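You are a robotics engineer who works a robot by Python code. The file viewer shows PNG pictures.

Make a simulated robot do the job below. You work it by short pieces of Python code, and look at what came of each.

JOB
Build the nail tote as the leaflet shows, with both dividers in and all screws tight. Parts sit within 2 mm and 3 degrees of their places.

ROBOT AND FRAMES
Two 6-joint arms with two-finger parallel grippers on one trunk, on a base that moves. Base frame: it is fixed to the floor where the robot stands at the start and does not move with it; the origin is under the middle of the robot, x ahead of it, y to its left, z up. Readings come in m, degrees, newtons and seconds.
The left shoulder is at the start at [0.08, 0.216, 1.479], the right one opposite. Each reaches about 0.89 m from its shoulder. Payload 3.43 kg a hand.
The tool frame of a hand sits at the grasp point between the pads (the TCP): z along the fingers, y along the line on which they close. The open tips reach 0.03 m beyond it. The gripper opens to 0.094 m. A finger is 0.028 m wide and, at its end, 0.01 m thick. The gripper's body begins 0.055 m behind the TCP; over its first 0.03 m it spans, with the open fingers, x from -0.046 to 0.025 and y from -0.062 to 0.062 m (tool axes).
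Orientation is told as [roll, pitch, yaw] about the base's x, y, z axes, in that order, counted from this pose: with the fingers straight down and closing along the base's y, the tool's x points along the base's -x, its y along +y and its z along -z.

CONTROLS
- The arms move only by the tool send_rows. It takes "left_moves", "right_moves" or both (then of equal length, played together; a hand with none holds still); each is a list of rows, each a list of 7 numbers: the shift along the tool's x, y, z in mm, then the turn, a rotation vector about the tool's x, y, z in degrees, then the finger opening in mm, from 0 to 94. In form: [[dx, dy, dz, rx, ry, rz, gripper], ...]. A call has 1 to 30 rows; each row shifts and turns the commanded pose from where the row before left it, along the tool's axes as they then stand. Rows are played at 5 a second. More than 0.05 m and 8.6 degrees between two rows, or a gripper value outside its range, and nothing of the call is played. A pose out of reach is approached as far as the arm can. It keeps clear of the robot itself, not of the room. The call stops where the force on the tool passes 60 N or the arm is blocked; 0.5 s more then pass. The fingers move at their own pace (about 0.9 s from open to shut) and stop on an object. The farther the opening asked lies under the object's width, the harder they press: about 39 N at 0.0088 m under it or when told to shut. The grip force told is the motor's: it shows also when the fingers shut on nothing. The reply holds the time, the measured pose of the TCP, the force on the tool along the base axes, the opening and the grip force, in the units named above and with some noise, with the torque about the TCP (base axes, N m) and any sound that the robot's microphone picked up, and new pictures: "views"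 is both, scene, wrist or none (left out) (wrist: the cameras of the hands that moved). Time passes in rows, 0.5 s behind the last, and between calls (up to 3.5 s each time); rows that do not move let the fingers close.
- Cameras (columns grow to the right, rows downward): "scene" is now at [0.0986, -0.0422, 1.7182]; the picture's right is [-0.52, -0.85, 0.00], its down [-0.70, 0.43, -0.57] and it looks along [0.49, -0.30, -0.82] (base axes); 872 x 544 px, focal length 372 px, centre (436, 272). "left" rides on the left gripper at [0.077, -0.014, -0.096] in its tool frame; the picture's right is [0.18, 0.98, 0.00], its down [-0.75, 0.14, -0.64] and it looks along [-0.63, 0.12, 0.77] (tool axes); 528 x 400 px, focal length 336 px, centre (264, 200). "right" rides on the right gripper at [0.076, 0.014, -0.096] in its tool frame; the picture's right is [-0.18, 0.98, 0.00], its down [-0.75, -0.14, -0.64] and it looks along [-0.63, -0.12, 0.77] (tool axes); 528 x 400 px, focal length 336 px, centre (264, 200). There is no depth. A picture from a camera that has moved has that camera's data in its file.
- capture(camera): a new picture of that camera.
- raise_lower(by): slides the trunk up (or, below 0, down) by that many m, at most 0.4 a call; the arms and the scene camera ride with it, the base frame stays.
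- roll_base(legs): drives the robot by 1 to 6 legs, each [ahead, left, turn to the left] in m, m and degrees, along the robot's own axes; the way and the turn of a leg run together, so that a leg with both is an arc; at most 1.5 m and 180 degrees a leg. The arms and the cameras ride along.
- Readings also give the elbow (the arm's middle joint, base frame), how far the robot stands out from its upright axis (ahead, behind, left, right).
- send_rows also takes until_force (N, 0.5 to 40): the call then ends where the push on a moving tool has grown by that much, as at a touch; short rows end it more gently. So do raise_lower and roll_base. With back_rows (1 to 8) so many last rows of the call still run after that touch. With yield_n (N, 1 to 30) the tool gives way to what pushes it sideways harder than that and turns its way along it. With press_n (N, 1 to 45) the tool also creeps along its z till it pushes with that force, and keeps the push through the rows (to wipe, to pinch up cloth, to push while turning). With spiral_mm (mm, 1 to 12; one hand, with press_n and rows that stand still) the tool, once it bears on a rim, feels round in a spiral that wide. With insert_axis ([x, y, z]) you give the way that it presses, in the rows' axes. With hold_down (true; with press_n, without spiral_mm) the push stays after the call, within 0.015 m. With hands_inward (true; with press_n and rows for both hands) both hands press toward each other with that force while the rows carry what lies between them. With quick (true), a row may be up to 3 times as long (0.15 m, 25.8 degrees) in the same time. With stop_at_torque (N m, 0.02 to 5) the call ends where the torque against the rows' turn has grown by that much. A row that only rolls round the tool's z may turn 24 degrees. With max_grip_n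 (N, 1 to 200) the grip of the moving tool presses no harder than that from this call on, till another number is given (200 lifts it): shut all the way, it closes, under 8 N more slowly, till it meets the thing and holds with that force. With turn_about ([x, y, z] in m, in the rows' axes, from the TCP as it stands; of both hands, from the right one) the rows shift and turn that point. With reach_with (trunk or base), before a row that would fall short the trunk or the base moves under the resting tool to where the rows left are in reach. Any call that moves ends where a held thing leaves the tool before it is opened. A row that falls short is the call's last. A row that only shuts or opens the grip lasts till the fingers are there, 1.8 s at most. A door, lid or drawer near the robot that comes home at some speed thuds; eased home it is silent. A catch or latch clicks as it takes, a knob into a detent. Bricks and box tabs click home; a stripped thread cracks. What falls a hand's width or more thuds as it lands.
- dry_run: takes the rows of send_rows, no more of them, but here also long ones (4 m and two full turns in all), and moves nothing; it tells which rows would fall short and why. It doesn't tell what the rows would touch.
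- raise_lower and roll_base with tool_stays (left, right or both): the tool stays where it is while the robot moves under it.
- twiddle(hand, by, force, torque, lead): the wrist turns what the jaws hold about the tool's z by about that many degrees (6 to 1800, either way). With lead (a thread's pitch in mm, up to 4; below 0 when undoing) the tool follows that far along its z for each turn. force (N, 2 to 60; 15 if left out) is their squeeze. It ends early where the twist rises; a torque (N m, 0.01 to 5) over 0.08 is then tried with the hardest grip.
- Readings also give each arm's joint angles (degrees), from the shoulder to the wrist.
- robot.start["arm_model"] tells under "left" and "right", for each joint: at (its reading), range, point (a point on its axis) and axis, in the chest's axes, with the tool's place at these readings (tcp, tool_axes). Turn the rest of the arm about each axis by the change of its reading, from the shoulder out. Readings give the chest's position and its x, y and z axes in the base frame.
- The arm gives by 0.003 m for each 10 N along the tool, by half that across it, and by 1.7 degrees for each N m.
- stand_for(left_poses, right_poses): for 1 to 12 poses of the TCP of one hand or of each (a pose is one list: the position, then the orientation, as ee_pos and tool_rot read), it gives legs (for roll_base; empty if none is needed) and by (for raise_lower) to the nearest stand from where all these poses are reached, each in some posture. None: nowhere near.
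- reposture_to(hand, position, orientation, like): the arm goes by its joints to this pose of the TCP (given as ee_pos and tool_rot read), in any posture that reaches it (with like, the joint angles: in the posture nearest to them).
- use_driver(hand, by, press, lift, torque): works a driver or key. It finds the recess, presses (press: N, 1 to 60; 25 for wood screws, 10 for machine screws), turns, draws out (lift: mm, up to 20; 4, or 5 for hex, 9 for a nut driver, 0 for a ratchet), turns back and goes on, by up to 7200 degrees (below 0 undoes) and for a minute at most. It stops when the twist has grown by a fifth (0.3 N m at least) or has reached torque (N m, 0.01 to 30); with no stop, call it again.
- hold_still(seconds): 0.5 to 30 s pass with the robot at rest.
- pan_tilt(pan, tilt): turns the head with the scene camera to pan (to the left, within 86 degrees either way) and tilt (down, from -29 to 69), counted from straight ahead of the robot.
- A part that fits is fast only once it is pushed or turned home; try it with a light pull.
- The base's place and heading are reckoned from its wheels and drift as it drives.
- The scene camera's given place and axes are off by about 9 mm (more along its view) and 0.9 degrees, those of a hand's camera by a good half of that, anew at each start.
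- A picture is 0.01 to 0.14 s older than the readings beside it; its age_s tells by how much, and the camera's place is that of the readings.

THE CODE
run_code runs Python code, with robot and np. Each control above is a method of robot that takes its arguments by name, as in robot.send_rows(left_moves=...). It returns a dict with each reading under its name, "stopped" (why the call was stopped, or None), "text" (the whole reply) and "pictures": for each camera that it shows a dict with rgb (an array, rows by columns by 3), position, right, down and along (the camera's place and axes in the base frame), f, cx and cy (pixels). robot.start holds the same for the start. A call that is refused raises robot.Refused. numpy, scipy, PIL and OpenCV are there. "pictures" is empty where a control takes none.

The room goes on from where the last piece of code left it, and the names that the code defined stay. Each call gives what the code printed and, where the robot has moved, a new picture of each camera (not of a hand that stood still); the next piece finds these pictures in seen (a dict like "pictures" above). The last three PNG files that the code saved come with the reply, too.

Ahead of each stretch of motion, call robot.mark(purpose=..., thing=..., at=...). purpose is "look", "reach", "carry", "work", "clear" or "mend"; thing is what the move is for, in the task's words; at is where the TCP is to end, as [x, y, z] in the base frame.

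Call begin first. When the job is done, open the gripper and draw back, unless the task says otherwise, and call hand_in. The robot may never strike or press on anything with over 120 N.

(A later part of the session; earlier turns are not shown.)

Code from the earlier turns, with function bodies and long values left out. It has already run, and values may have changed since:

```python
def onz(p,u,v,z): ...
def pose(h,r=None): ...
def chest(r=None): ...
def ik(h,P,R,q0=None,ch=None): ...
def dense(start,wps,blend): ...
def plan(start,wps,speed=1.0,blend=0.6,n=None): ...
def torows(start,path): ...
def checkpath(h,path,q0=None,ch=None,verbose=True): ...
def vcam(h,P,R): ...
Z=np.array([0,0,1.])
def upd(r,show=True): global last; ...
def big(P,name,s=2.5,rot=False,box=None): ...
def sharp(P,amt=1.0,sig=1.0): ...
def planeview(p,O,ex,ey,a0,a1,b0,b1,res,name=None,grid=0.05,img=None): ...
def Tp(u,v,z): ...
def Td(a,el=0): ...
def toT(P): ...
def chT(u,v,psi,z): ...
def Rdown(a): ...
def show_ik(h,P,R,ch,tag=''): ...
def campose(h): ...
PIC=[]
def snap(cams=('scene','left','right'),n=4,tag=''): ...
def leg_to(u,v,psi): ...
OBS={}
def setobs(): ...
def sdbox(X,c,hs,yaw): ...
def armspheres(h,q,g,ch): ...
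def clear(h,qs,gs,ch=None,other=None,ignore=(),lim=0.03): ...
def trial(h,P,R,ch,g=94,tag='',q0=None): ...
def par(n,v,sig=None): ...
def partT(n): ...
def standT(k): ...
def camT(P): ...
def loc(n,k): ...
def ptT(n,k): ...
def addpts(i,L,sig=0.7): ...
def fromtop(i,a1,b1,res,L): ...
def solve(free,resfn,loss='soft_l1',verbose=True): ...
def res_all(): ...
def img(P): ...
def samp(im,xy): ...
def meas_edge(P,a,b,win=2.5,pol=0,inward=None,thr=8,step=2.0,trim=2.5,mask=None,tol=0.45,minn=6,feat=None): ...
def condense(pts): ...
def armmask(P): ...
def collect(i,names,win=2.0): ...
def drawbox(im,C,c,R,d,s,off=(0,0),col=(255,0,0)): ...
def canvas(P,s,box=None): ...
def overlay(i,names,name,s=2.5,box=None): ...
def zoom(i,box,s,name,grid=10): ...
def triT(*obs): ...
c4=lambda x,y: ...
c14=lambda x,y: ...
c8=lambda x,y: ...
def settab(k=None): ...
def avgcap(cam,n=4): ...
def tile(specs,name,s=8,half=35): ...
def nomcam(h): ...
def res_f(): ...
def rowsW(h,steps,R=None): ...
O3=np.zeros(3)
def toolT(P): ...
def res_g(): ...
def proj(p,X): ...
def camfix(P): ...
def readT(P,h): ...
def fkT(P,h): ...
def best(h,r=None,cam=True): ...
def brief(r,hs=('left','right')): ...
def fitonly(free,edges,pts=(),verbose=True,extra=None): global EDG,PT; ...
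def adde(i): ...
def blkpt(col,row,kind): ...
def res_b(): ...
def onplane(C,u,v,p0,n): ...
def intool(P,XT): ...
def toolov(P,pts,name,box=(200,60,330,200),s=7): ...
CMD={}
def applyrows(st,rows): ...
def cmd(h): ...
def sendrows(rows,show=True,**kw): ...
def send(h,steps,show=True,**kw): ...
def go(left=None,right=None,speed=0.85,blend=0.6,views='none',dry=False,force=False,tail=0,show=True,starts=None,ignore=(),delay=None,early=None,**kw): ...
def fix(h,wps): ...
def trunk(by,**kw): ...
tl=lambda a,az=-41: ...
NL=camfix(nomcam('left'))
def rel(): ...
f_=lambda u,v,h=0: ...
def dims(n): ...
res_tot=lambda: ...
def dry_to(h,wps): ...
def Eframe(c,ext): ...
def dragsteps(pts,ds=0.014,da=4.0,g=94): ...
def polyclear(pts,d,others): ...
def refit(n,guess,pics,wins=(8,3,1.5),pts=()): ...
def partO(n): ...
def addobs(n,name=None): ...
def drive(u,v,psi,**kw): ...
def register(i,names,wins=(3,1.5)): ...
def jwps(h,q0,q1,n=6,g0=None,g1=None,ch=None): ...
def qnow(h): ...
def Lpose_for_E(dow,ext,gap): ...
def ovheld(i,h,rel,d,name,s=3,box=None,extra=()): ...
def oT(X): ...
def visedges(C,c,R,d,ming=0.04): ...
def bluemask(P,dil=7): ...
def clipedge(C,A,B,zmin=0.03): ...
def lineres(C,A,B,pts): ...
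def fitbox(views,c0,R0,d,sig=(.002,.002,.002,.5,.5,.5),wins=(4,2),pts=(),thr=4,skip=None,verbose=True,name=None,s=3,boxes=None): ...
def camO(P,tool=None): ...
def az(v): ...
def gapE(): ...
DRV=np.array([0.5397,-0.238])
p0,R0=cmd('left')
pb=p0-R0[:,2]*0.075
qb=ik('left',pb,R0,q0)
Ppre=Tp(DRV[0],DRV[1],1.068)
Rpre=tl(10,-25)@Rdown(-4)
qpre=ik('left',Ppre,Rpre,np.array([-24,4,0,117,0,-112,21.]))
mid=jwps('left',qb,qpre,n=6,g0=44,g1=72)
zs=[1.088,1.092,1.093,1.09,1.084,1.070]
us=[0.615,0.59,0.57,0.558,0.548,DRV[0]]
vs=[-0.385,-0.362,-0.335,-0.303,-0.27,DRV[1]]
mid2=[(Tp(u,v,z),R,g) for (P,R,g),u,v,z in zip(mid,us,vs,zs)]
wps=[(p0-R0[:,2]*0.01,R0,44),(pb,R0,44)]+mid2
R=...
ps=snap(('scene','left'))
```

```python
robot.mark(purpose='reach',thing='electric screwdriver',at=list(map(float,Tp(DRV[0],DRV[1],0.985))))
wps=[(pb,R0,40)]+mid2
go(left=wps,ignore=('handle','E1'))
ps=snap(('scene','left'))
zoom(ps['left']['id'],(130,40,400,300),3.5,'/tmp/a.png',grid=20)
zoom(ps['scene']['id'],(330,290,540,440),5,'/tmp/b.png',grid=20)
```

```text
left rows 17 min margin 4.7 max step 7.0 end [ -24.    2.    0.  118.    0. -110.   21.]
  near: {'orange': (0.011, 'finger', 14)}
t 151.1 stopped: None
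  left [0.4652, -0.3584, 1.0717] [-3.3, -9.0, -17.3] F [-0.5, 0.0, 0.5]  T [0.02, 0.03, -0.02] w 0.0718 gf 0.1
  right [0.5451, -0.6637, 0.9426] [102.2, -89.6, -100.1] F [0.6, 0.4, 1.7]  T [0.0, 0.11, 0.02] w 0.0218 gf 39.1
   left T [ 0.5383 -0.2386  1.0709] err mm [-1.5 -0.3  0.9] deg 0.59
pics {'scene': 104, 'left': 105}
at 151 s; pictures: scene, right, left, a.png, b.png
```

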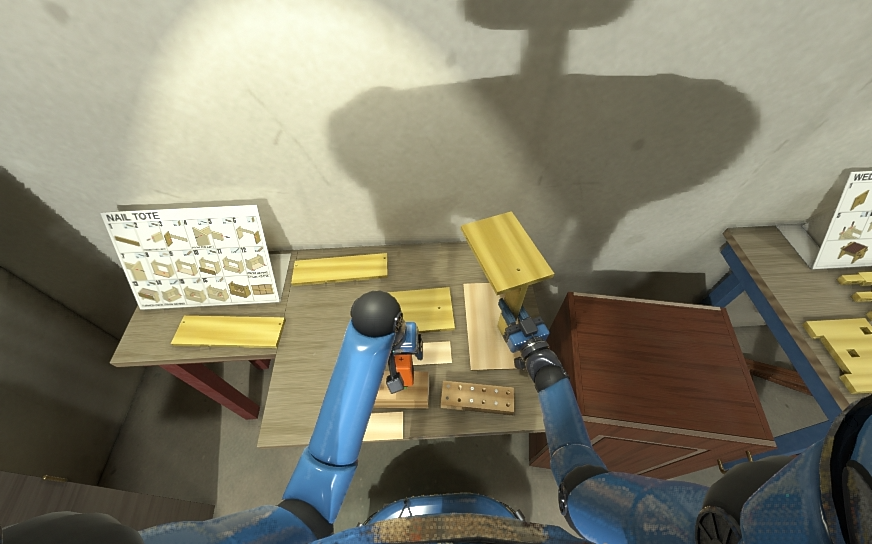

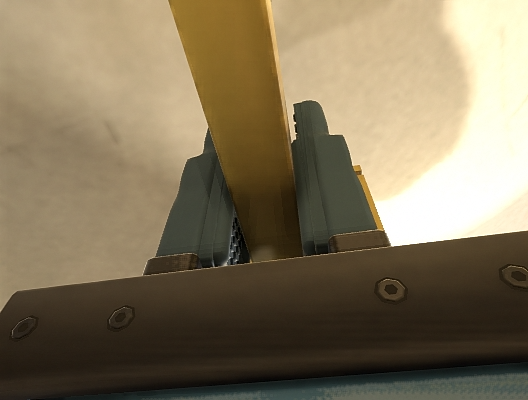

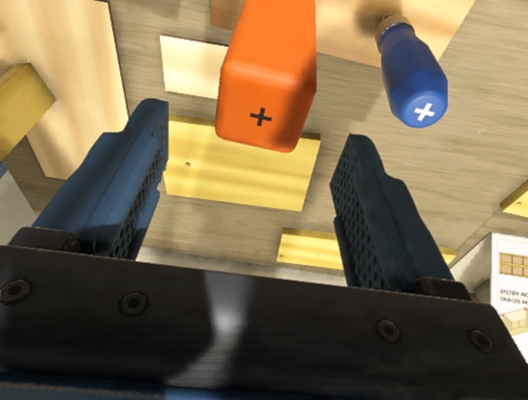

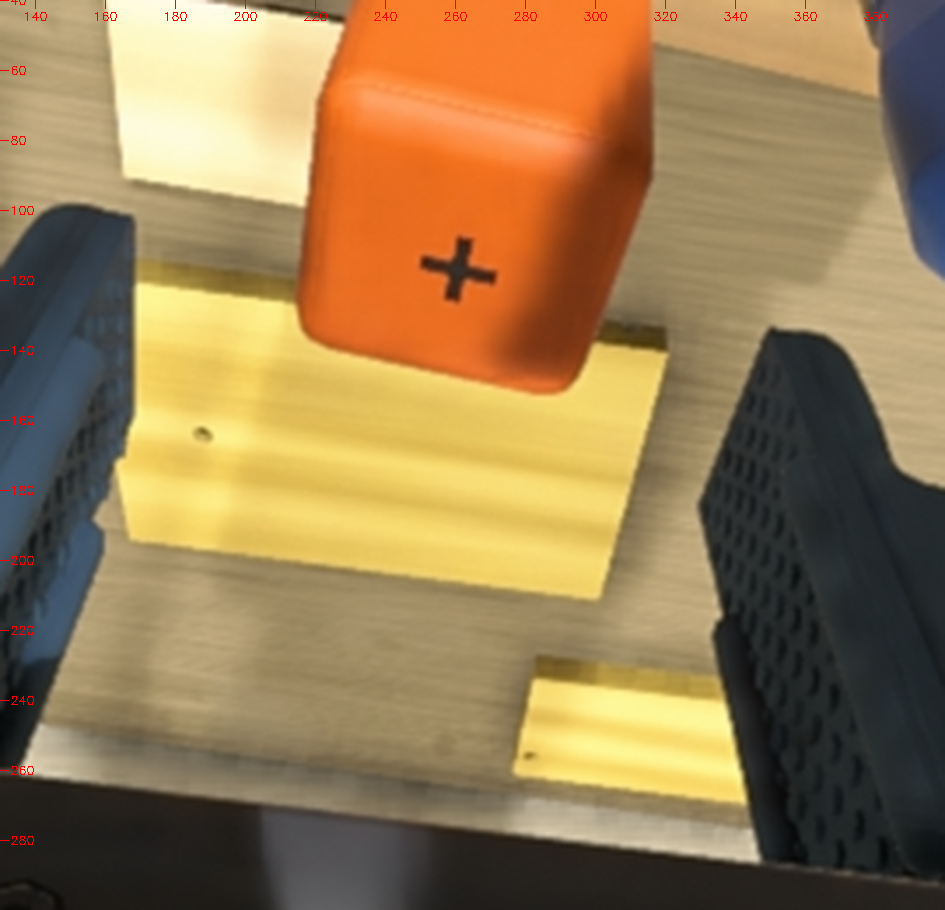

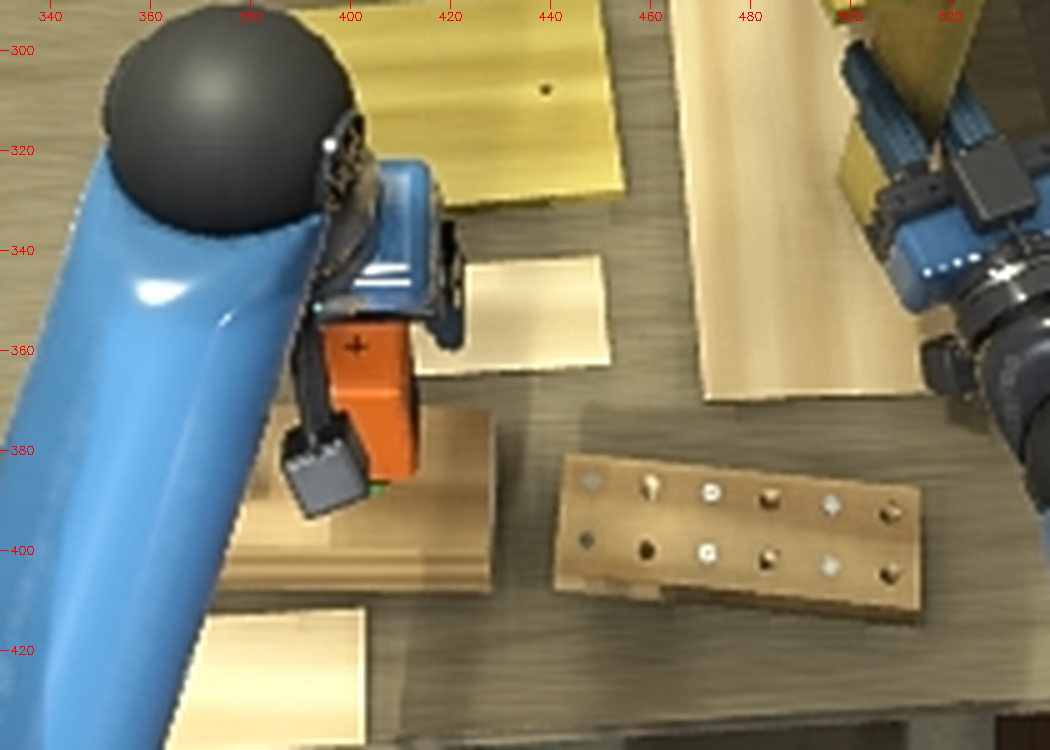

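```python
CL=camT(PIC[105]); CS=camT(PIC[104])
print(triT((105,260.8,117.0),(104,401.4,359.0)) if True else None)
```

```text
(array([ 0.5404, -0.2402,  1.0245]), array([0.2, 0.2]))
at 151 s; pictures: none, as the robot has not moved
```

```python
def pz(i,u,v,z): return np.round(onz(camT(PIC[i]),u,v,z),4)
for nm,(u,v) in dict(c=(260.8,117),l=(250,114.8),r=(271.3,119.3),t=(262.8,108),b=(259.2,126),e1=(224,138.5),e2=(282,151.8),l1=(215.5,120),l2=(220,78),r1=(299,137),r2=(314,96),f1=(232,63),f2=(300,78)).items():
    print(nm,pz(105,u,v,1.0235))
im=planeview(camT(PIC[105]),np.array([0.54,-0.24,1.0235]),np.array([0,-1.,0]),np.array([-1.,0,0]),-0.04,0.04,-0.04,0.04,0.0001,name='/tmp/a.png',grid=0.01,img=PIC[105]['mean'])
```

```text
c [ 0.5412 -0.2401  1.0235]
l [ 0.5409 -0.2451  1.0235]
r [ 0.5416 -0.2352  1.0235]
t [ 0.5363 -0.2397  1.0235]
b [ 0.5463 -0.2403  1.0235]
e1 [ 0.5566 -0.2566  1.0235]
e2 [ 0.5597 -0.2274  1.0235]
l1 [ 0.5465 -0.2609  1.0235]
l2 [ 0.525  -0.259   1.0235]
r1 [ 0.5492 -0.2209  1.0235]
r2 [ 0.5268 -0.2187  1.0235]
f1 [ 0.5177 -0.2542  1.0235]
f2 [ 0.5197 -0.2261  1.0235]
Traceback (most recent call last):
  File "code99", line 4, in <module>
    im=planeview(camT(PIC[105]),np.array([0.54,-0.24,1.0235]),np.array([0,-1.,0]),np.array([-1.,0,0]),-0.04,0.04,-0.04,0.04,0.0001,name='/tmp/a.png',grid=0.01,img=PIC[105]['mean'])
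  File "code9", line 15, in planeview
    if name: Image.fromarray(im).save(name)
             ~~~~~~~~~~~~~~~^^^^
TypeError: Cannot handle this data type: (1, 1, 3), <f4
at 151 s; pictures: none, as the robot has not moved
```

```python
DRV=np.array([0.5398,-0.2400]); DYAW=-5; DTOP=1.0245
Rd=Rdown(DYAW)
Pg=Tp(DRV[0],DRV[1],DTOP-0.052)
go(left=[(Tp(DRV[0],DRV[1],1.035),tl(3,-25)@Rd,72),(Tp(DRV[0],DRV[1],1.005),Rd,66),(Pg,Rd,60)],ignore=('orange',),speed=0.7)
ps=snap(('scene','left'))
```

```text
left rows 4 min margin 4.5 max step 7.5 end [ -24.    4.    0.   98.    0. -102.   20.]
  near: {'blue': (0.017, 'fingerb', 2)}
t 152.2 stopped: None
  left [0.4645, -0.36, 0.9726] [0.4, 0.5, -18.7] F [-0.1, 1.2, 0.2]  T [-0.06, -0.01, 0.02] w 0.0601 gf 0.1
  right [0.5452, -0.6637, 0.9426] [99.4, -89.6, -97.3] F [-0.1, -0.3, 1.6]  T [-0.05, 0.04, 0.02] w 0.0218 gf 39.3
   left T [ 0.5379 -0.2398  0.9729] err mm [-1.8  0.7  0.4] deg 0.64
pics {'scene': 106, 'left': 107}
at 152 s; pictures: scene, left
```

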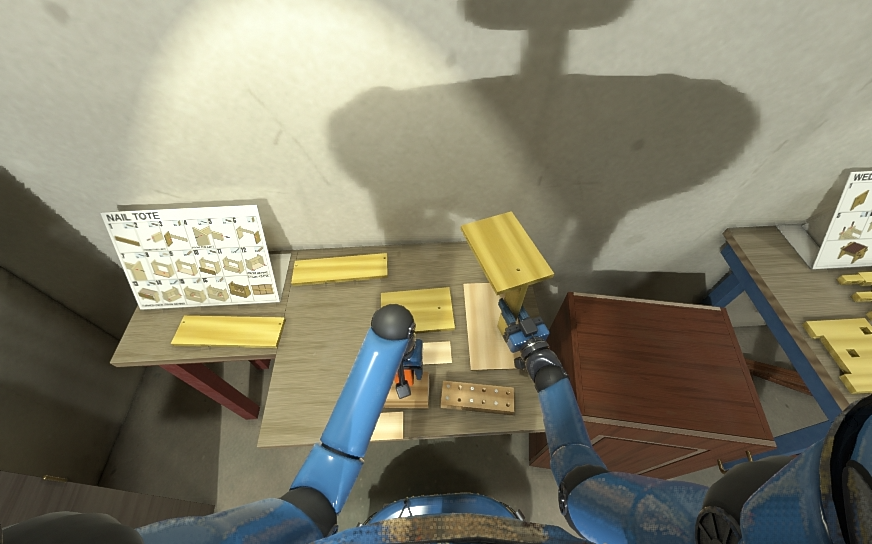

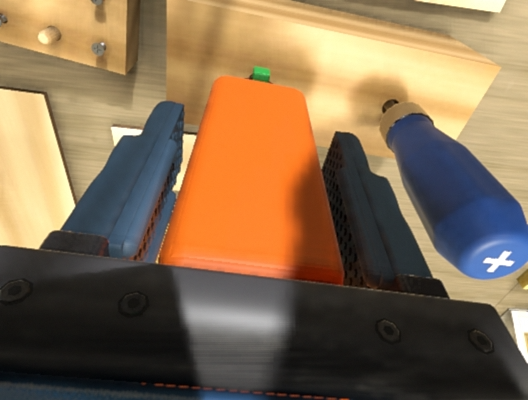

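```python
CL=camT(PIC[107])
for z in (0.917,0.90,0.88,0.869,0.85,0.84,0.83,0.82,0.80):
    print(z,np.round(proj(CL,np.array([DRV[0],DRV[1],z])),1))
zoom(107,(210,30,320,120),8,'/tmp/a.png',grid=10)
print([ (i,PIC[i]['cam'],PIC[i]['tag']) for i in sorted(PIC) if PIC[i]['cam']=='scene'][:12] if isinstance(PIC,dict) else len(PIC))
```

```text
0.917 [255.3 121.7]
0.9 [255.9 107. ]
0.88 [256.4  92.2]
0.869 [256.7  85. ]
0.85 [257.2  74. ]
0.84 [257.4  68.7]
0.83 [257.6  63.8]
0.82 [257.7  59.3]
0.8 [258.1  50.9]
108
at 152 s; pictures: a.png
```

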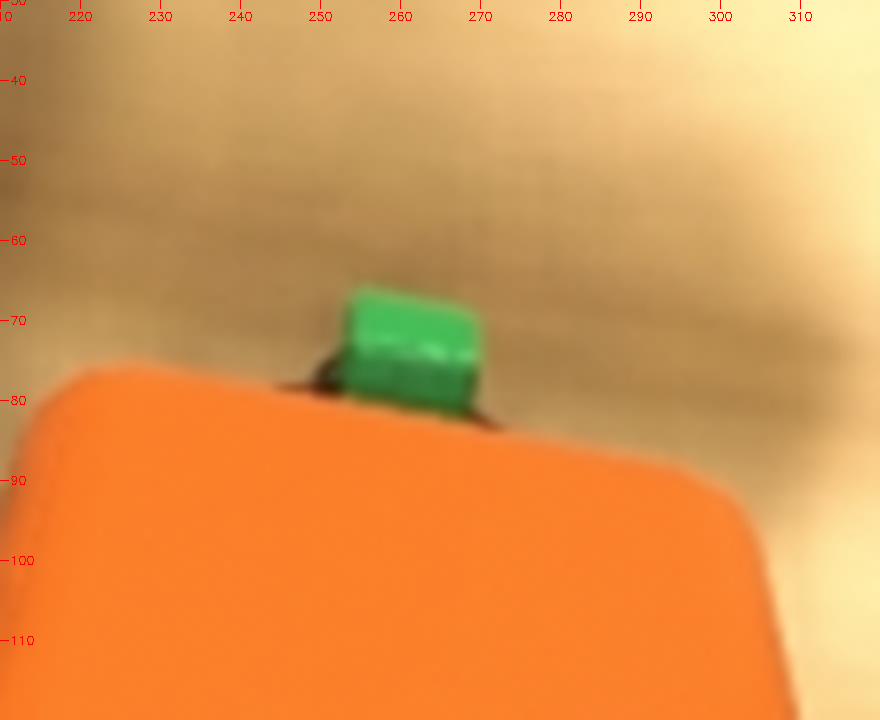

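```python
r=send('left',[(O3,O3,0)],max_grip_n=200)
ps=snap(('left',))
zoom(ps['left']['id'],(130,40,400,300),3.5,'/tmp/a.png',grid=20)
print(r['text'][:600])
```

```text
t 153.4 stopped: None
  left [0.4645, -0.3604, 0.973] [0.2, 0.6, -18.5] F [0.6, 0.1, 1.3] [-0.17, -0.15, 0.01] T [-0.01, 0.04, 0.01] w 0.0461 gf 39.3
  right [0.5452, -0.6637, 0.9427] [95.6, -89.6, -93.5] F [1.3, 0.3, 1.3] [0.14, -0.14, 1.9] T [-0.05, 0.03, -0.03] w 0.0218 gf 39.1
pics {'left': 108}
t: 153.4
left_ee_pos: [0.4645, -0.3604, 0.973]
left_tool_rot: [0.2, 0.6, -18.5]
left_force: [0.6, 0.1, 1.3]
left_mean force: [-0.17, -0.15, 0.01]
left_wrist_torque: [-0.01, 0.04, 0.01]
left_grip_width: 0.0461
left_grip_force: 39.3
left_joint angles: [-24.5, 4.1, 0.0, 98.4, -0.1, -103.1, 19.9]
left_elbow: [0.2172, -0.1599, 1.145]
right_ee_pos: [0.5452, -0.6637, 0.9427]
right_tool_rot: [95.6, -89.6, -93.5]
right_force: [1.3, 0.3, 1.3]
right_mean force: [0.14, -0.14, 1.9]
right_wrist_torque: [-0.05, 0.03, -0.03]
right_grip_width: 0.0218
right_grip_force: 39.1
right_joint angles: [11.1, 3.5, 0.0,
at 153 s; pictures: scene, right, left, a.png
```

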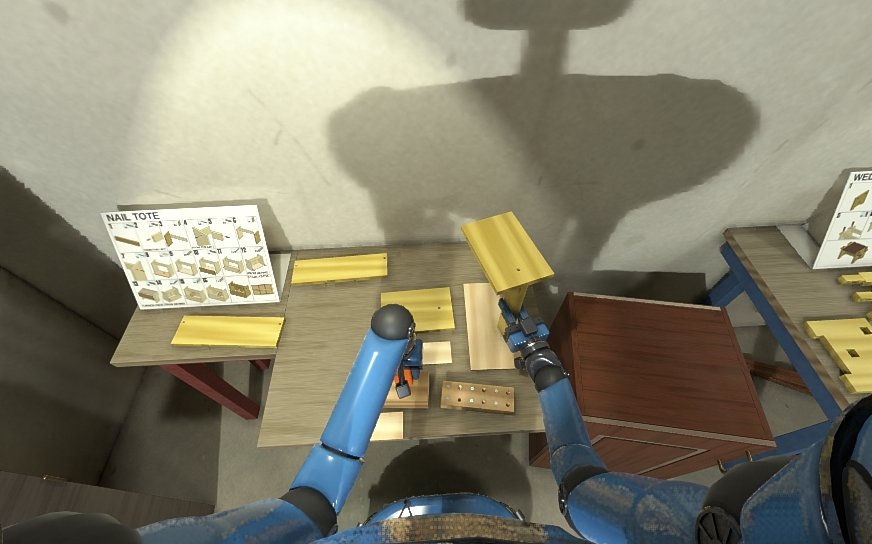

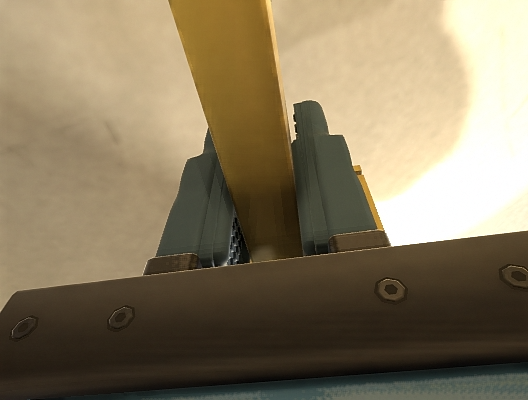

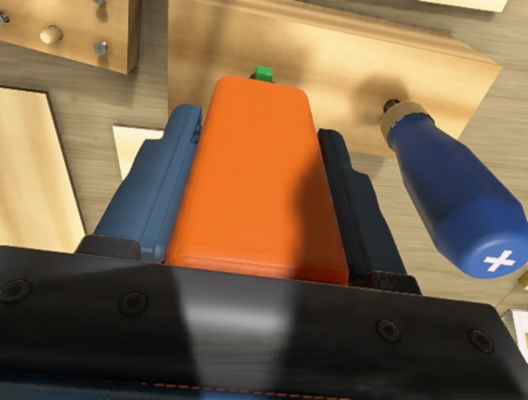

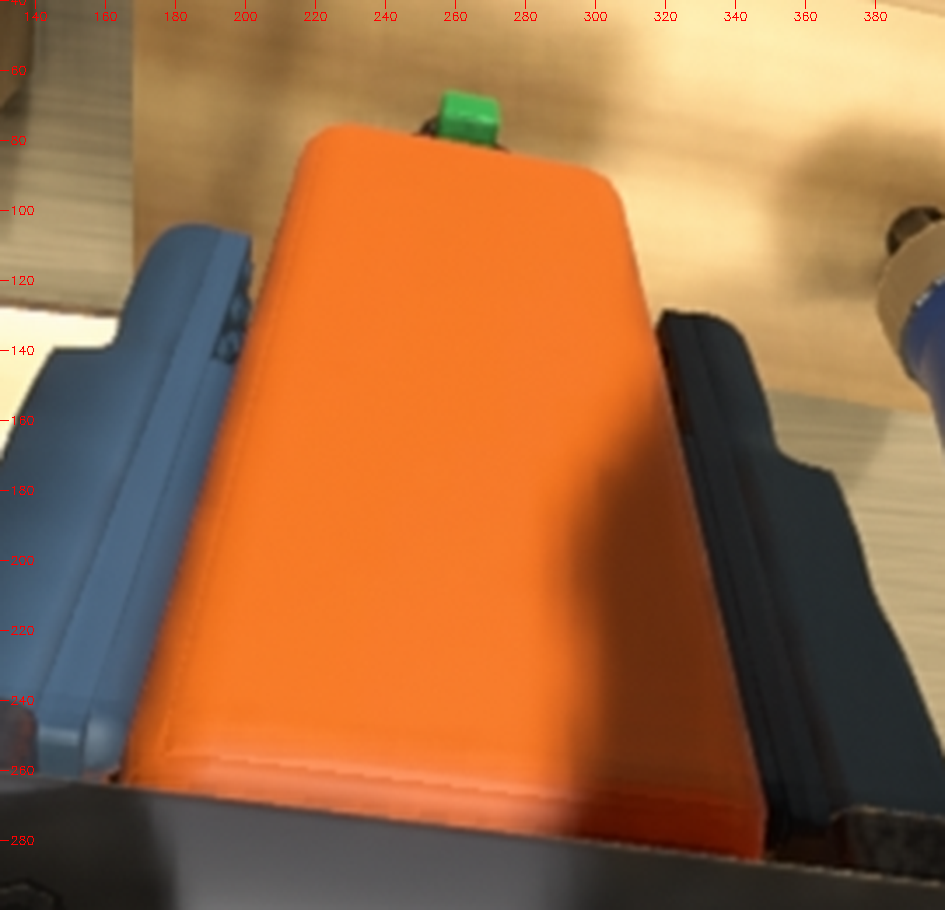

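```python
Pdrv0,Rdrv0=best('left'); Pdrv0T=toT(Pdrv0)
axT=Rdrv0.T@(Tp(DRV[0],DRV[1],0.845)-Pdrv0); print('axis at z .845 in tool',axT, 'top',Rdrv0.T@(Tp(DRV[0],DRV[1],DTOP)-Pdrv0))
TIP=axT.copy()
pc,Rc=cmd('left')
def about_tip(Ptip,R,tip=None):
    tip=TIP if tip is None else tip
    return Ptip-R@tip
tip0=pc+Rc@TIP
R1=tl(3,-25)@Rc
robot.mark(purpose='carry',thing='electric screwdriver',at=list(map(float,about_tip(tip0+Z*0.068,R1))))
go(left=[(pc+Z*0.03,Rc,0),(pc+Z*0.05,Rc,0),(about_tip(tip0+Z*0.068,R1),R1,0)],ignore=('orange',),speed=0.5,tail=2)
ps=snap(('scene','left'))
zoom(ps['left']['id'],(130,0,400,160),4,'/tmp/a.png',grid=20)
zoom(ps['scene']['id'],(360,330,480,420),8,'/tmp/b.png',grid=10)
```

```text
axis at z .845 in tool [-0.0033 -0.0009  0.1278] top [-0.0015 -0.0002 -0.0517]
left rows 4 min margin 3.1 max step 4.6 end [ -24.    4.    0.  111.    0. -112.   20.]
t 154.9 stopped: None
  left [0.461, -0.3545, 1.0418] [-0.8, -2.4, -18.6] F [0.0, 0.3, -3.0] [0.07, 0.17, -3.16] T [0.02, -0.02, 0.03] w 0.0461 gf 39.5
  right [0.5452, -0.6637, 0.9427] [95.3, -89.6, -93.3] F [0.1, 0.3, 1.8] [-0.19, -0.15, 2.18] T [-0.02, 0.02, 0.0] w 0.0218 gf 39.4
   left T [ 0.5334 -0.2362  1.0419] err mm [-0.1  1.   1.8] deg 0.51
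pics {'scene': 109, 'left': 110}
at 155 s; pictures: scene, left, a.png, b.png
```

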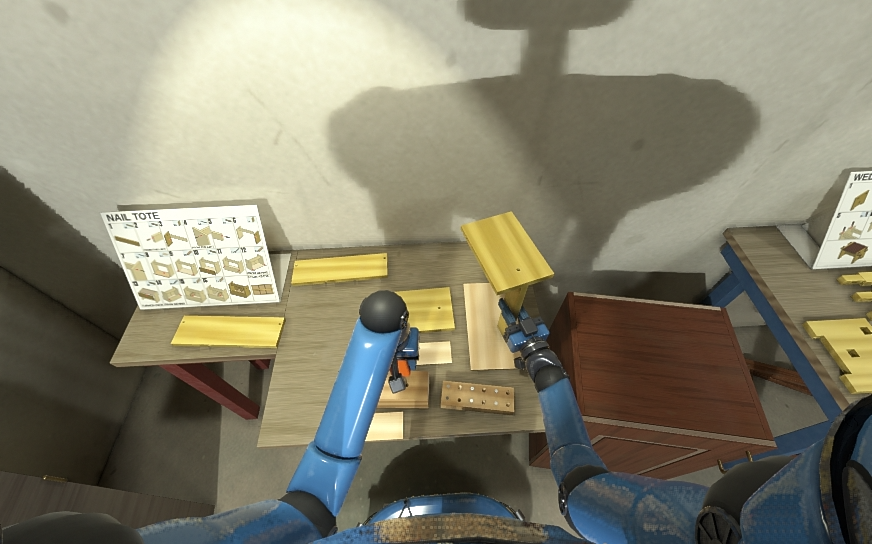

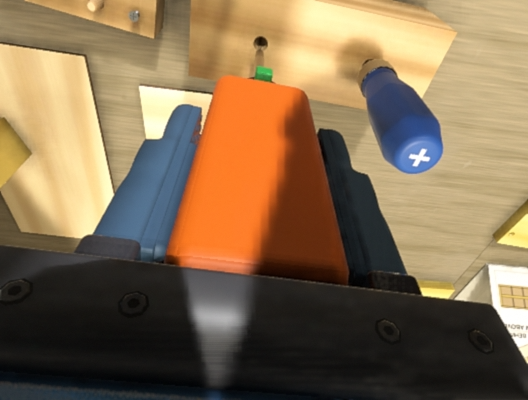

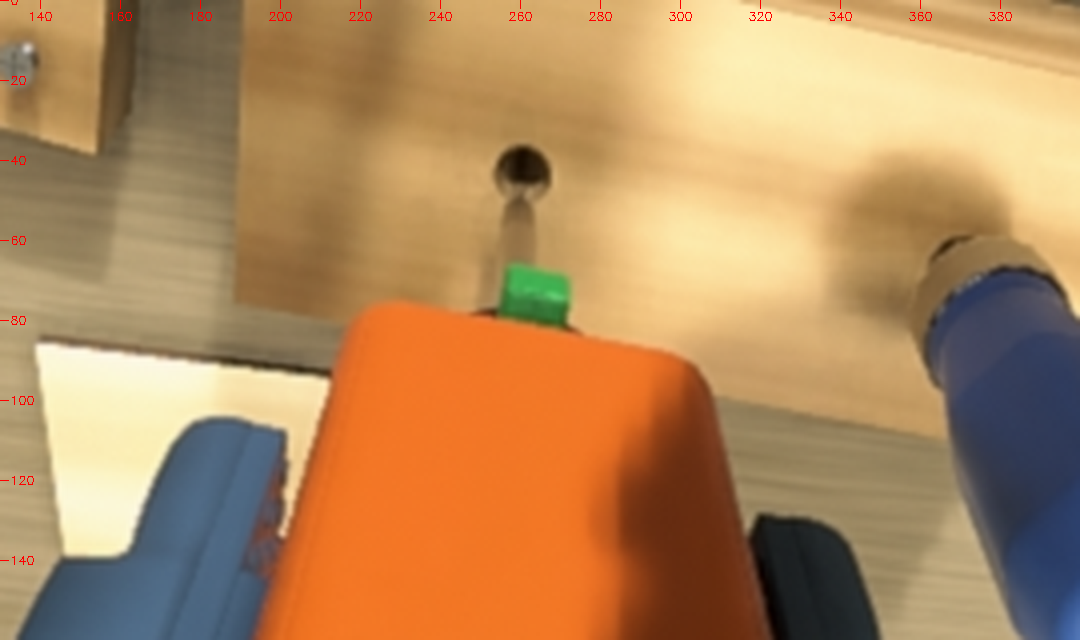

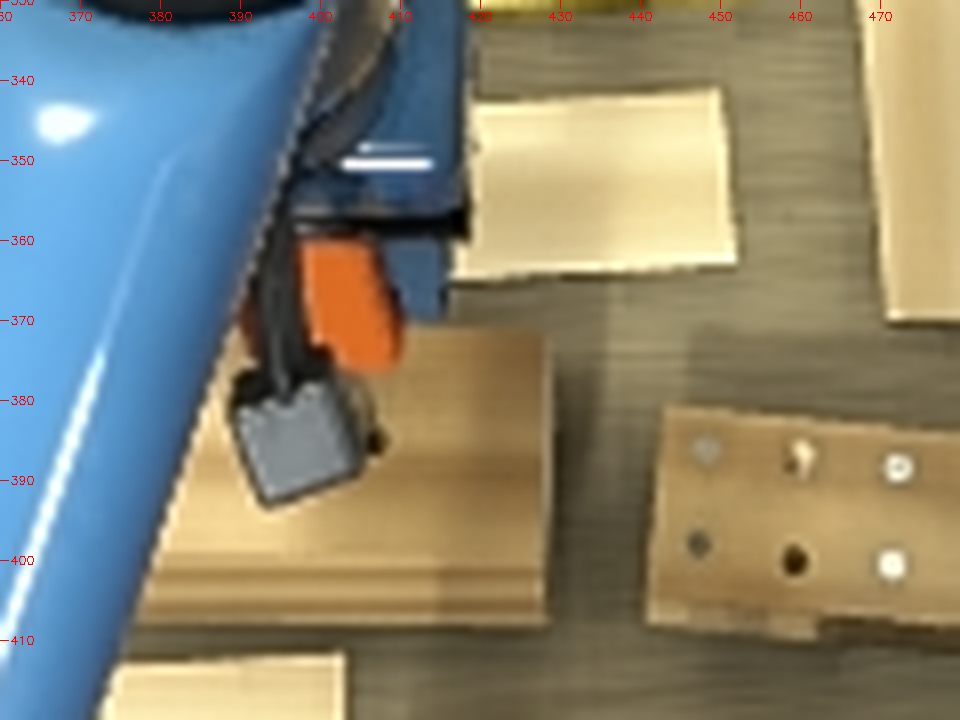

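```python
zoom(110,(240,25,285,85),16,'/tmp/a.png',grid=5)
print('hole',pz(110,260.7,43.2,0.869))
def axis_pt(z): 
    a=np.array([-0.0015,-0.0002,-0.0517]); b=np.array([-0.0033,-0.0009,0.1278]); return a+(b-a)*(z-a[2])/(b[2]-a[2])
for z in (0.15,0.155,0.16,0.165,0.17,0.175):
    print(z,np.round(axis_pt(z),4),np.round(proj(NL,axis_pt(z)),1))
```

```text
hole [ 0.539  -0.2393  0.869 ]
0.15 [-0.0035 -0.001   0.15  ] [258.1  62.2]
0.155 [-0.0036 -0.001   0.155 ] [258.2  60. ]
0.16 [-0.0036 -0.001   0.16  ] [258.3  57.8]
0.165 [-0.0037 -0.001   0.165 ] [258.4  55.7]
0.17 [-0.0037 -0.0011  0.17  ] [258.5  53.7]
0.175 [-0.0038 -0.0011  0.175 ] [258.6  51.7]
at 155 s; pictures: a.png
```

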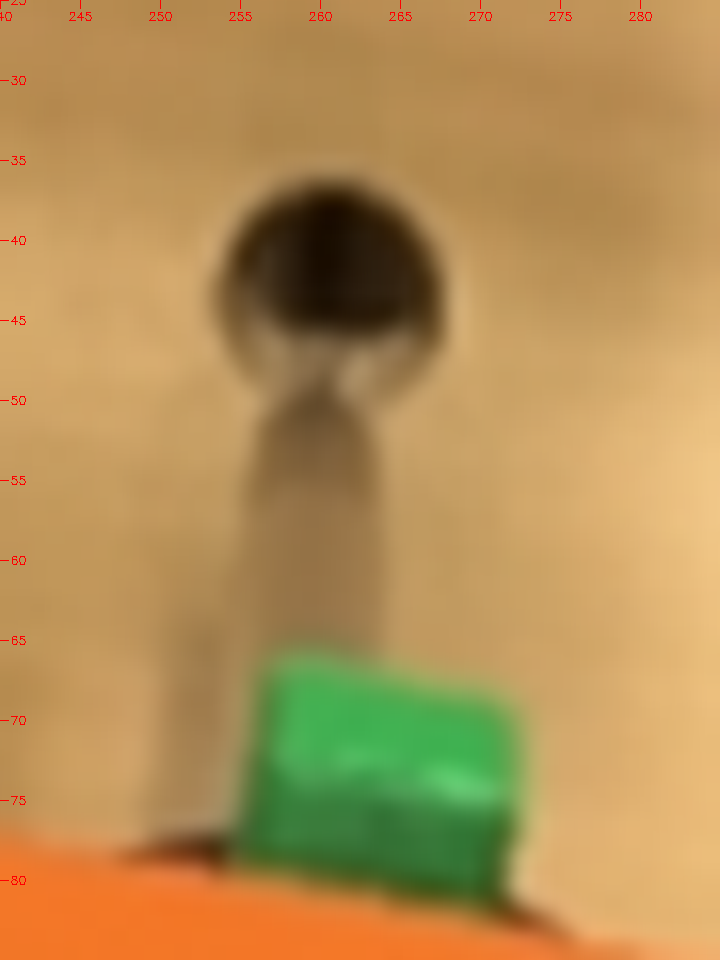

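```python
import cv2
from scipy.ndimage import map_coordinates
def body_edges(i,rows=(105,255)):
    im=np.asarray(PIC[i]['mean'],float)
    s=(im[...,0]-im[...,2]*1.0-im[...,1]*0.6)/(im.sum(2)+30)
    L=[];Rr=[]
    for v in range(*rows):
        row=s[v]; 
        for side,out in ((-1,L),(1,Rr)):
            u=258
            while row[u]>0.12: u+=side
            a,b=row[u-side],row[u]
            out.append((u-side+side*(a-0.12)/(a-b),v))
    res=[]
    for pts in (np.array(L),np.array(Rr)):
        m=np.ones(len(pts),bool)
        for k in range(5):
            c=np.polyfit(pts[m,1],pts[m,0],1); e=pts[:,0]-np.polyval(c,pts[:,1]); m=np.abs(e)<max(0.3,2*e[m].std())
        res.append((c,e[m].std(),m.sum()))
    return res
def ray(C,u,v):
    d=np.array(C['along'])+np.array(C['right'])*(u-C['cx'])/C['f']+np.array(C['down'])*(v-C['cy'])/C['f']; return d/np.linalg.norm(d)
print(NL.keys() if isinstance(NL,dict) else type(NL), NL['cx'],NL['cy'])
print('check',proj(NL,np.array(NL['position'])+0.2*ray(NL,259.8,49.5)))
for i in (107,108,110):
    e=body_edges(i); 
    (c1,s1,n1),(c2,s2,n2)=e
    v=(c2[1]-c1[1])/(c1[0]-c2[0]); u=np.polyval(c1,v)
    d=ray(NL,u,v); print(i,np.round([s1,n1,s2,n2],2),np.round([u,v],1),np.round(d/d[2],4))
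rt=ray(NL,259.8,49.5); 
for z in (0.155,0.16,0.165,0.17,0.175):
    print(np.round(np.array(NL['position'])+rt*(z-NL['position'][2])/rt[2],4))
```

```text
dict_keys(['cam', 'position', 'right', 'down', 'along', 'f', 'cx', 'cy', 'k1']) 264.0 200.0
check [259.8  49.5]
107 [  0.35 137.     0.22 140.  ] [264.9 -84.1] [ 0.0008 -0.0044  1.    ]
108 [  0.12 121.     0.14 110.  ] [265.1 -83.8] [ 0.0003 -0.0039  1.    ]
110 [  0.07 139.     0.11 147.  ] [264.3 -80.1] [-0.0064 -0.0045  1.    ]
[ 0.0037 -0.0011  0.155 ]
[ 0.0023 -0.001   0.16  ]
[ 0.0008 -0.0008  0.165 ]
[-0.0006 -0.0006  0.17  ]
[-0.002  -0.0004  0.175 ]
at 155 s; pictures: none, as the robot has not moved
```

```python
TIP=np.array([0.0,-0.0007,0.168])
OBS.pop('orange')
pc,Rc=cmd('left'); tip0=pc+Rc@TIP; print(np.round(toT(tip0),4))
S0=blkpt(0,1,'screw')
Rs=Rdown(-10)
w=[(tip0+Z*0.016,tl(6,-25)@Rdown(-5)),(Tp(0.540,-0.27,0.892),tl(6,-30)@Rdown(-7)),(Tp(0.539,-0.315,0.885),tl(4,-33)@Rdown(-9)),(Tp(S0[0],S0[1],S0[2]+0.014),Rs)]
wps=[(about_tip(t,R),R,0) for t,R in w]
robot.mark(purpose='reach',thing='screw',at=list(map(float,wps[-1][0])))
go(left=wps,speed=0.6,tail=1)
ps=snap(('scene','left'))
zoom(ps['left']['id'],(225,15,300,90),12,'/tmp/a.png',grid=5)
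zoom(ps['scene']['id'],(410,340,500,420),10,'/tmp/b.png',grid=10)
print(proj(camT(PIC[ps['left']['id']]),S0))
```

```text
[ 0.5417 -0.2416  0.8724]
left rows 6 min margin 2.7 max step 6.6 end [ -37.   13.    0.   95.   -0. -108.   27.]
t 156.6 stopped: None
  left [0.4374, -0.4601, 1.0216] [0.3, 0.4, -23.6] F [-0.1, 0.8, -3.8]  T [-0.03, -0.01, 0.01] w 0.0461 gf 38.4
  right [0.5452, -0.6636, 0.9426] [101.7, -89.6, -99.8] F [-0.6, 0.2, 1.4]  T [-0.09, 0.01, 0.0] w 0.0218 gf 39.0
   left T [ 0.5362 -0.3434  1.0222] err mm [-2.4 -1.   1.9] deg 0.57
pics {'scene': 111, 'left': 112}
[260.1034  46.4438]
at 157 s; pictures: scene, right, left, a.png, b.png
```

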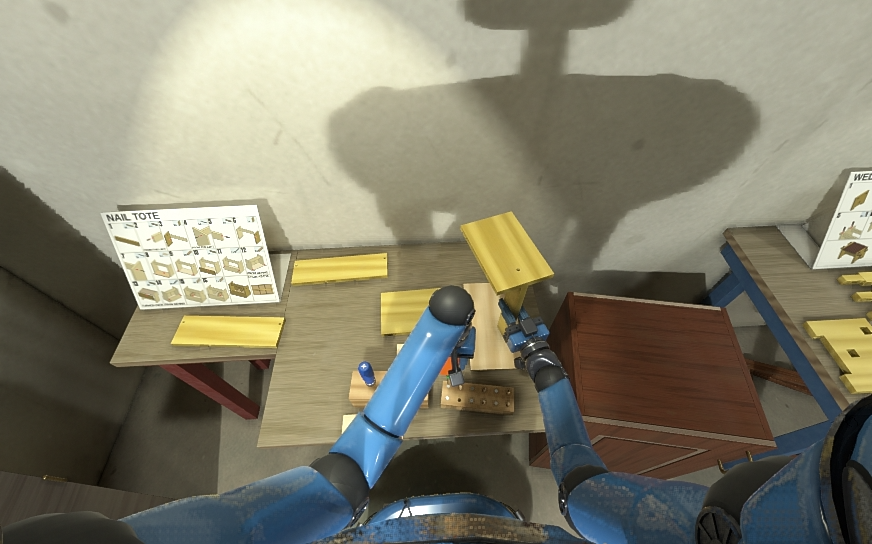

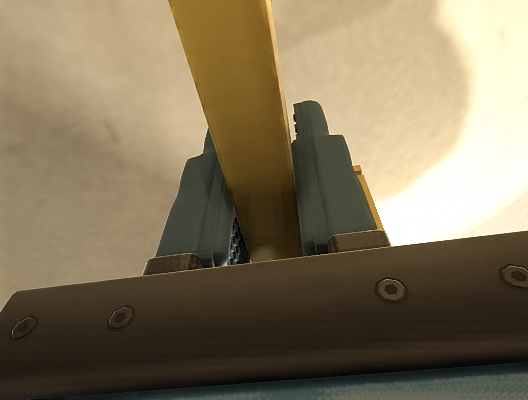

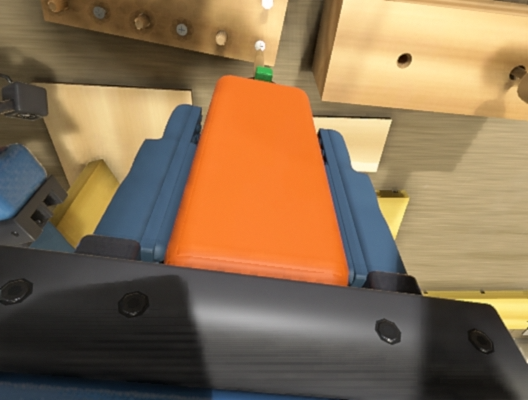

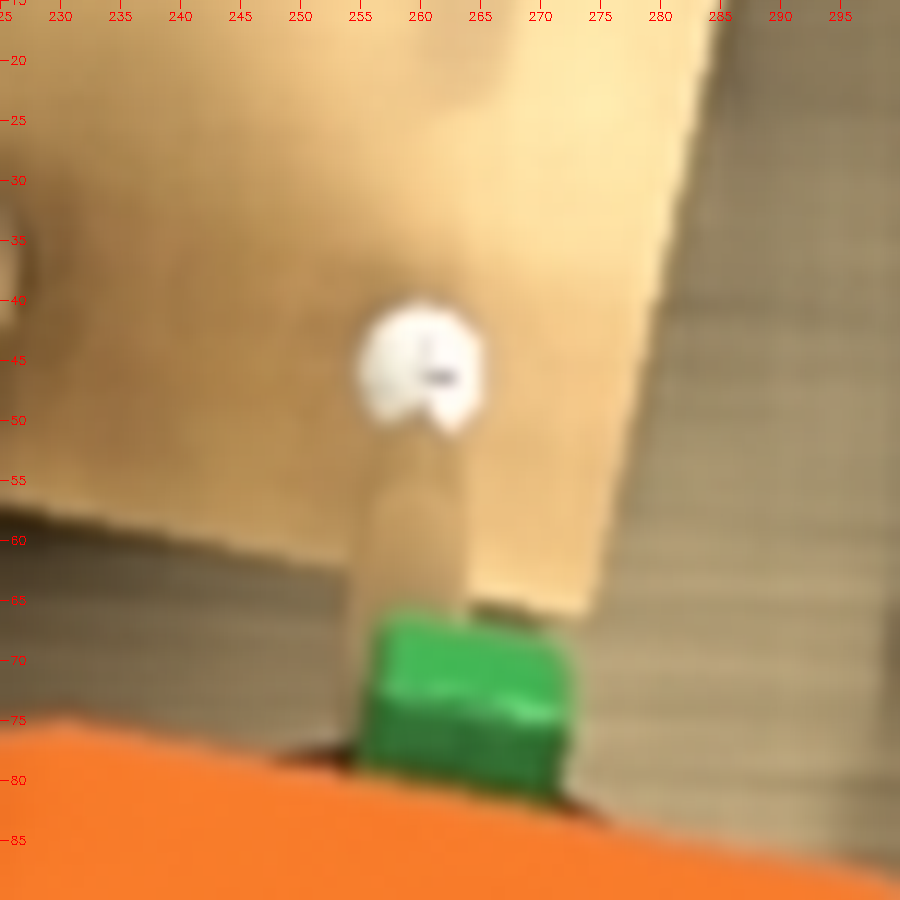

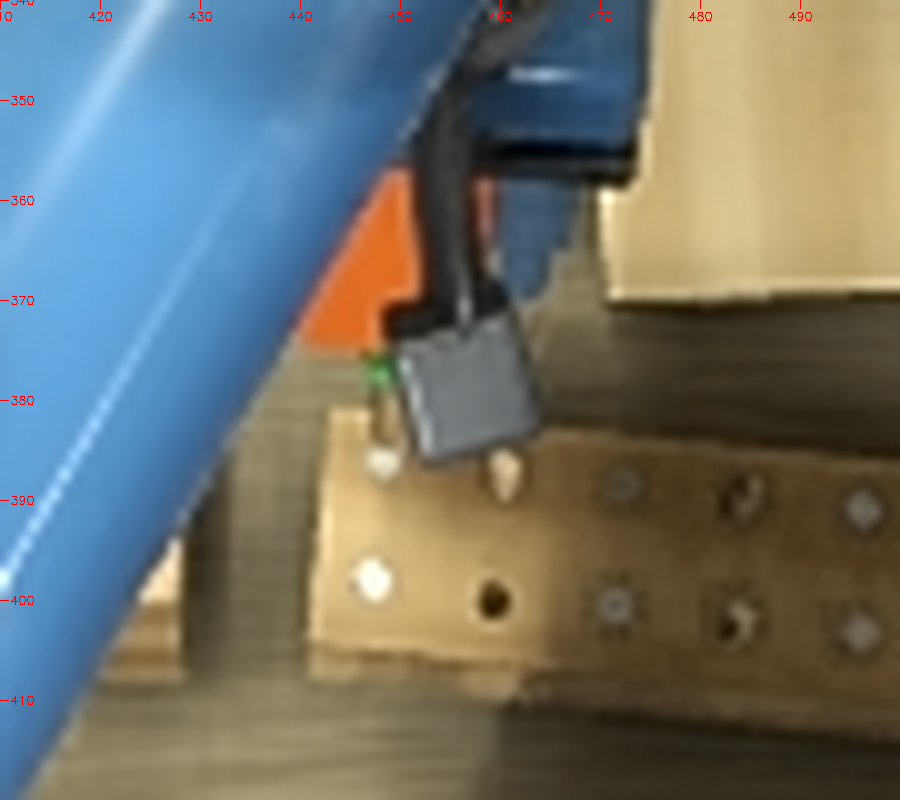

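```python
def tip_on_ray(u,v,z):
    rt=ray(NL,u,v); return np.array(NL['position'])+rt*(z-NL['position'][2])/rt[2]
print(tip_on_ray(259.8,48.7,0.168),tip_on_ray(259.8,48.7,0.172))
def seenT(i,u,v,z): return onz(camT(PIC[i]),u,v,z)
def aimerr(i,u,v,z,tip=None):
    """target seen at pixel (u,v) on table-height z, in the left tool frame, and the error from the tip in world axes"""
    tip=TIP if tip is None else tip
    XT=seenT(i,u,v,z); p,R=best('left')
    xt=intool(PIC[i],XT)
    return XT,xt,R@(xt-tip)
XT,xt,e=aimerr(112,260.2,46.0,0.8383)
print(XT,xt,e)
p,R=best('left'); print(R[:,2], cmd('left')[1][:,2], CMD.keys())
print(pose('left'))
```

```text
[ 0.0005 -0.0008  0.168 ] [-0.0006 -0.0006  0.172 ]
Traceback (most recent call last):
  File "code107", line 11, in <module>
    XT,xt,e=aimerr(112,260.2,46.0,0.8383)
            ~~~~~~^^^^^^^^^^^^^^^^^^^^^^^
  File "code107", line 8, in aimerr
    XT=seenT(i,u,v,z); p,R=best('left')
  File "code107", line 4, in seenT
    def seenT(i,u,v,z): return onz(camT(PIC[i]),u,v,z)
                               ~~~^^^^^^^^^^^^^^^^^^^^
  File "code2", line 9, in onz
    o,d=ray(p,u,v); return o+d*(z-o[2])/d[2]
    ^^^
ValueError: too many values to unpack (expected 2)
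at 157 s; pictures: none, as the robot has not moved
```

```python
import types,dis,builtins
used={}
def names(co):
    s=set(i.argval for i in dis.get_instructions(co) if i.opname in('LOAD_GLOBAL',))
    for c in co.co_consts:
        if isinstance(c,types.CodeType): s|=names(c)
    return s
for n,f in list(globals().items()):
    if isinstance(f,types.FunctionType):
        for g in names(f.__code__):
            if not hasattr(builtins,g): used.setdefault(g,[]).append(n)
print({g:(v if len(v)<4 else len(v)) for g,v in sorted(used.items()) if not isinstance(globals().get(g),(types.FunctionType,types.ModuleType))})
print('ray users',used.get('ray'),'pz',used.get('pz'),'names',used.get('names'))
print(NL['k1'], camT(PIC[111])['k1'])
dis.dis(proj)
```

```text
{'A1': ['ik_all'], 'A2': ['ik_all'], 'AM': ['fk'], 'BOXE': ['visedges', 'fitbox'], 'BP': ['res_b'], 'CAMT': ['vcam'], 'CB': ['best'], 'CMD': 5, 'EDG': ['res_all', 'overlay', 'fitonly'], 'EinL': ['Lpose_for_E', 'gapE'], 'FP': ['res_f'], 'FREE': ['adde'], 'GR': 4, 'JI': 4, 'L1': ['ik_all'], 'L2': ['ik_all'], 'LOG': ['upd'], 'MapWrapper': ['least_squares'], 'NL': ['f_', 'tip_on_ray'], 'OBS': 4, 'PAR': 14, 'PIC': 15, 'PRI': ['par', 'solve'], 'PT': 4, 'RL_': ['f_'], 'RNG': ['margin'], 'RT0': ['standT'], 'R_DOWN': ['rpy2R', 'R2rpy', 'ik_all'], 'Rot': 9, 'STAND': 6, 'Slerp': ['dense', 'plan'], 'TAB': 10, 'TIP': ['about_tip', 'aimerr'], 'TOPE': ['collect'], 'Z': 6, 'ZT': ['setobs', 'Eframe'], '_nd_image': ['map_coordinates'], '_ni_support': ['map_coordinates'], '_prepad_for_spline_filter': ['map_coordinates'], 'dz': ['f_'], 'eu': ['fromtop'], 'ev': ['fromtop'], 'hole_meas': ['rel'], 'last': 8, 'pL': ['f_'], 'robot': 8, 'spline_filter': ['map_coordinates'], 'ztopH': ['gapE']}
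ray users ['onz', 'tri', 'onplane', 'tip_on_ray'] pz None names ['names']
0.0 0.0
  2           RESUME                   0

  3           LOAD_GLOBAL              0 (np)
              LOAD_ATTR                3 (asarray + NULL|self)
              LOAD_FAST                1 (X)
              LOAD_GLOBAL              4 (float)
              CALL                     2
              LOAD_FAST                0 (p)
              LOAD_CONST               1 ('position')
              BINARY_SUBSCR
              BINARY_OP               10 (-)
              STORE_FAST_LOAD_FAST    17 (X, X)
              LOAD_FAST                0 (p)
              LOAD_CONST               2 ('along')
              BINARY_SUBSCR
              BINARY_OP                4 (@)
              STORE_FAST_LOAD_FAST    33 (z, X)
              LOAD_FAST                0 (p)
              LOAD_CONST               3 ('right')
              BINARY_SUBSCR
              BINARY_OP                4 (@)
              LOAD_FAST                2 (z)
              BINARY_OP               11 (/)
              STORE_FAST_LOAD_FAST    49 (x, X)
              LOAD_FAST                0 (p)
              LOAD_CONST               4 ('down')
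              BINARY_SUBSCR
              BINARY_OP                4 (@)
              LOAD_FAST                2 (z)
              BINARY_OP               11 (/)
              STORE_FAST               4 (y)

  4           LOAD_FAST                0 (p)
              LOAD_ATTR                7 (get + NULL|self)
              LOAD_CONST               5 ('k1')
              LOAD_CONST               6 (0.0)
              CALL                     2
              STORE_FAST               5 (k)

  5           LOAD_FAST                5 (k)
              TO_BOOL
              POP_JUMP_IF_FALSE       43 (to L1)
              LOAD_CONST               7 (1)
              LOAD_FAST                5 (k)
              LOAD_GLOBAL              0 (np)
              LOAD_ATTR                9 (minimum + NULL|self)
              LOAD_FAST_LOAD_FAST     51 (x, x)
              BINARY_OP                5 (*)
              LOAD_FAST_LOAD_FAST     68 (y, y)
              BINARY_OP                5 (*)
              BINARY_OP                0 (+)
              LOAD_CONST               8 (3)
              CALL                     2
              BINARY_OP                5 (*)
              BINARY_OP                0 (+)
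              STORE_FAST_LOAD_FAST    99 (m, x)
              LOAD_FAST                6 (m)
              BINARY_OP                5 (*)
              STORE_FAST_LOAD_FAST    52 (x, y)
              LOAD_FAST                6 (m)
              BINARY_OP                5 (*)
              STORE_FAST               4 (y)

  6   L1:     LOAD_GLOBAL              0 (np)
              LOAD_ATTR               11 (stack + NULL|self)
              LOAD_FAST                0 (p)
              LOAD_CONST               9 ('cx')
              BINARY_SUBSCR
              LOAD_FAST                0 (p)
              LOAD_CONST              10 ('f')
              BINARY_SUBSCR
              LOAD_FAST                3 (x)
              BINARY_OP                5 (*)
              BINARY_OP                0 (+)
              LOAD_FAST                0 (p)
              LOAD_CONST              11 ('cy')
              BINARY_SUBSCR
              LOAD_FAST                0 (p)
              LOAD_CONST              10 ('f')
              BINARY_SUBSCR
              LOAD_FAST                4 (y)
              BINARY_OP                5 (*)
              BINARY_OP                0 (+)
              BUILD_LIST               2
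              LOAD_CONST              12 (-1)
              CALL                     2
              RETURN_VALUE
at 157 s; pictures: none, as the robot has not moved
```

```python
def ray(C,u,v):
    d=np.array(C['along'])+np.array(C['right'])*(u-C['cx'])/C['f']+np.array(C['down'])*(v-C['cy'])/C['f']
    return np.array(C['position'],float),d/np.linalg.norm(d)
def tip_on_ray(u,v,z):
    o,d=ray(NL,u,v); return o+d*(z-o[2])/d[2]
FUNCS={n:f for n,f in globals().items() if isinstance(f,types.FunctionType)}
print(sorted(FUNCS))
XT,xt,e=aimerr(112,260.2,46.0,0.8383)
print(XT,xt,e)
p,R=best('left'); print(R[:,2], cmd('left')[1][:,2], CMD.keys())
print(pose('left'))
```

```text
['Eframe', 'Lpose_for_E', 'R2rpy', 'Rdown', 'Rzx', 'Rzy', 'Td', 'Tp', 'U', '_sg', 'about_tip', 'adde', 'addobs', 'addpts', 'aimerr', 'ang', 'applyrows', 'armmask', 'armspheres', 'avgcap', 'axis_pt', 'az', 'best', 'big', 'blkpt', 'bluemask', 'body_edges', 'brief', 'c14', 'c4', 'c8', 'camO', 'camT', 'camfix', 'campose', 'canvas', 'cf', 'chT', 'checkpath', 'chest', 'clear', 'clipedge', 'cmd', 'collect', 'condense', 'crop', 'dense', 'dims', 'dragsteps', 'drawbox', 'drive', 'dry_to', 'f', 'f_', 'fitbox', 'fitonly', 'fix', 'fk', 'fkT', 'fromtop', 'gapE', 'go', 'ik', 'ik_all', 'img', 'intool', 'jwps', 'least_squares', 'leg_to', 'lineres', 'loc', 'map_coordinates', 'margin', 'meas_edge', 'names', 'nomcam', 'oT', 'onplane', 'onz', 'overlay', 'ovheld', 'par', 'partO', 'partT', 'plan', 'planeview', 'polyclear', 'pose', 'proj', 'ptT', 'pz', 'qnow', 'ray', 'readT', 'refit', 'register', 'rel', 'res_all', 'res_b', 'res_f', 'res_g', 'res_tot', 'rowsW', 'rpy2R', 'rv', 'samp', 'sdbox', 'seenT', 'send', 'sendrows', 'setobs', 'settab', 'sharp', 'show_ik', 'snap', 'solve', 'standT', 'tile', 'tip_on_ray', 'tl', 'toT', 'toolT',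 'toolov', 'topview', 'torows', 'tri', 'triT', 'trial', 'trunk', 'upd', 'vcam', 'visedges', 'zoom']
[ 0.5379 -0.3425  0.8383] [-0.0025 -0.0001  0.1849] [ 0.0025 -0.0003 -0.017 ]
[-0.005   0.0079 -1.    ] [ 0. -0. -1.] dict_keys(['left'])
(array([ 0.4374, -0.4601,  1.0216]), array([[-0.9163,  0.4004, -0.0043],
       [ 0.4003,  0.9163,  0.0076],
       [ 0.007 ,  0.0052, -1.    ]]))
at 157 s; pictures: none, as the robot has not moved
```

```python
TIP=tip_on_ray(259.8,48.7,0.169)
XT,xt,e=aimerr(112,260.2,46.0,0.8383)
r=send('left',[(e+Z*0.007,O3,0)])
ps=snap(('left',))
zoom(ps['left']['id'],(240,25,285,85),16,'/tmp/a.png',grid=5)
print(proj(camT(PIC[ps['left']['id']]),XT))
p,R=best('left'); print('tip',toT(p+R@TIP))
```

```text
t 157.1 stopped: None
  left [0.4412, -0.4599, 1.0117] [0.3, 0.5, -23.6] F [0.6, -0.5, -3.7]  T [-0.03, 0.03, -0.02] w 0.0461 gf 38.9
  right [0.5453, -0.6638, 0.9427] [92.2, -89.5, -90.2] F [-0.3, -0.1, 3.1]  T [-0.06, 0.03, 0.02] w 0.0218 gf 39.7
pics {'left': 113}
[258.4386  45.1549]
tip [ 0.5378 -0.3423  0.843 ]
at 157 s; pictures: scene, right, left, a.png
```

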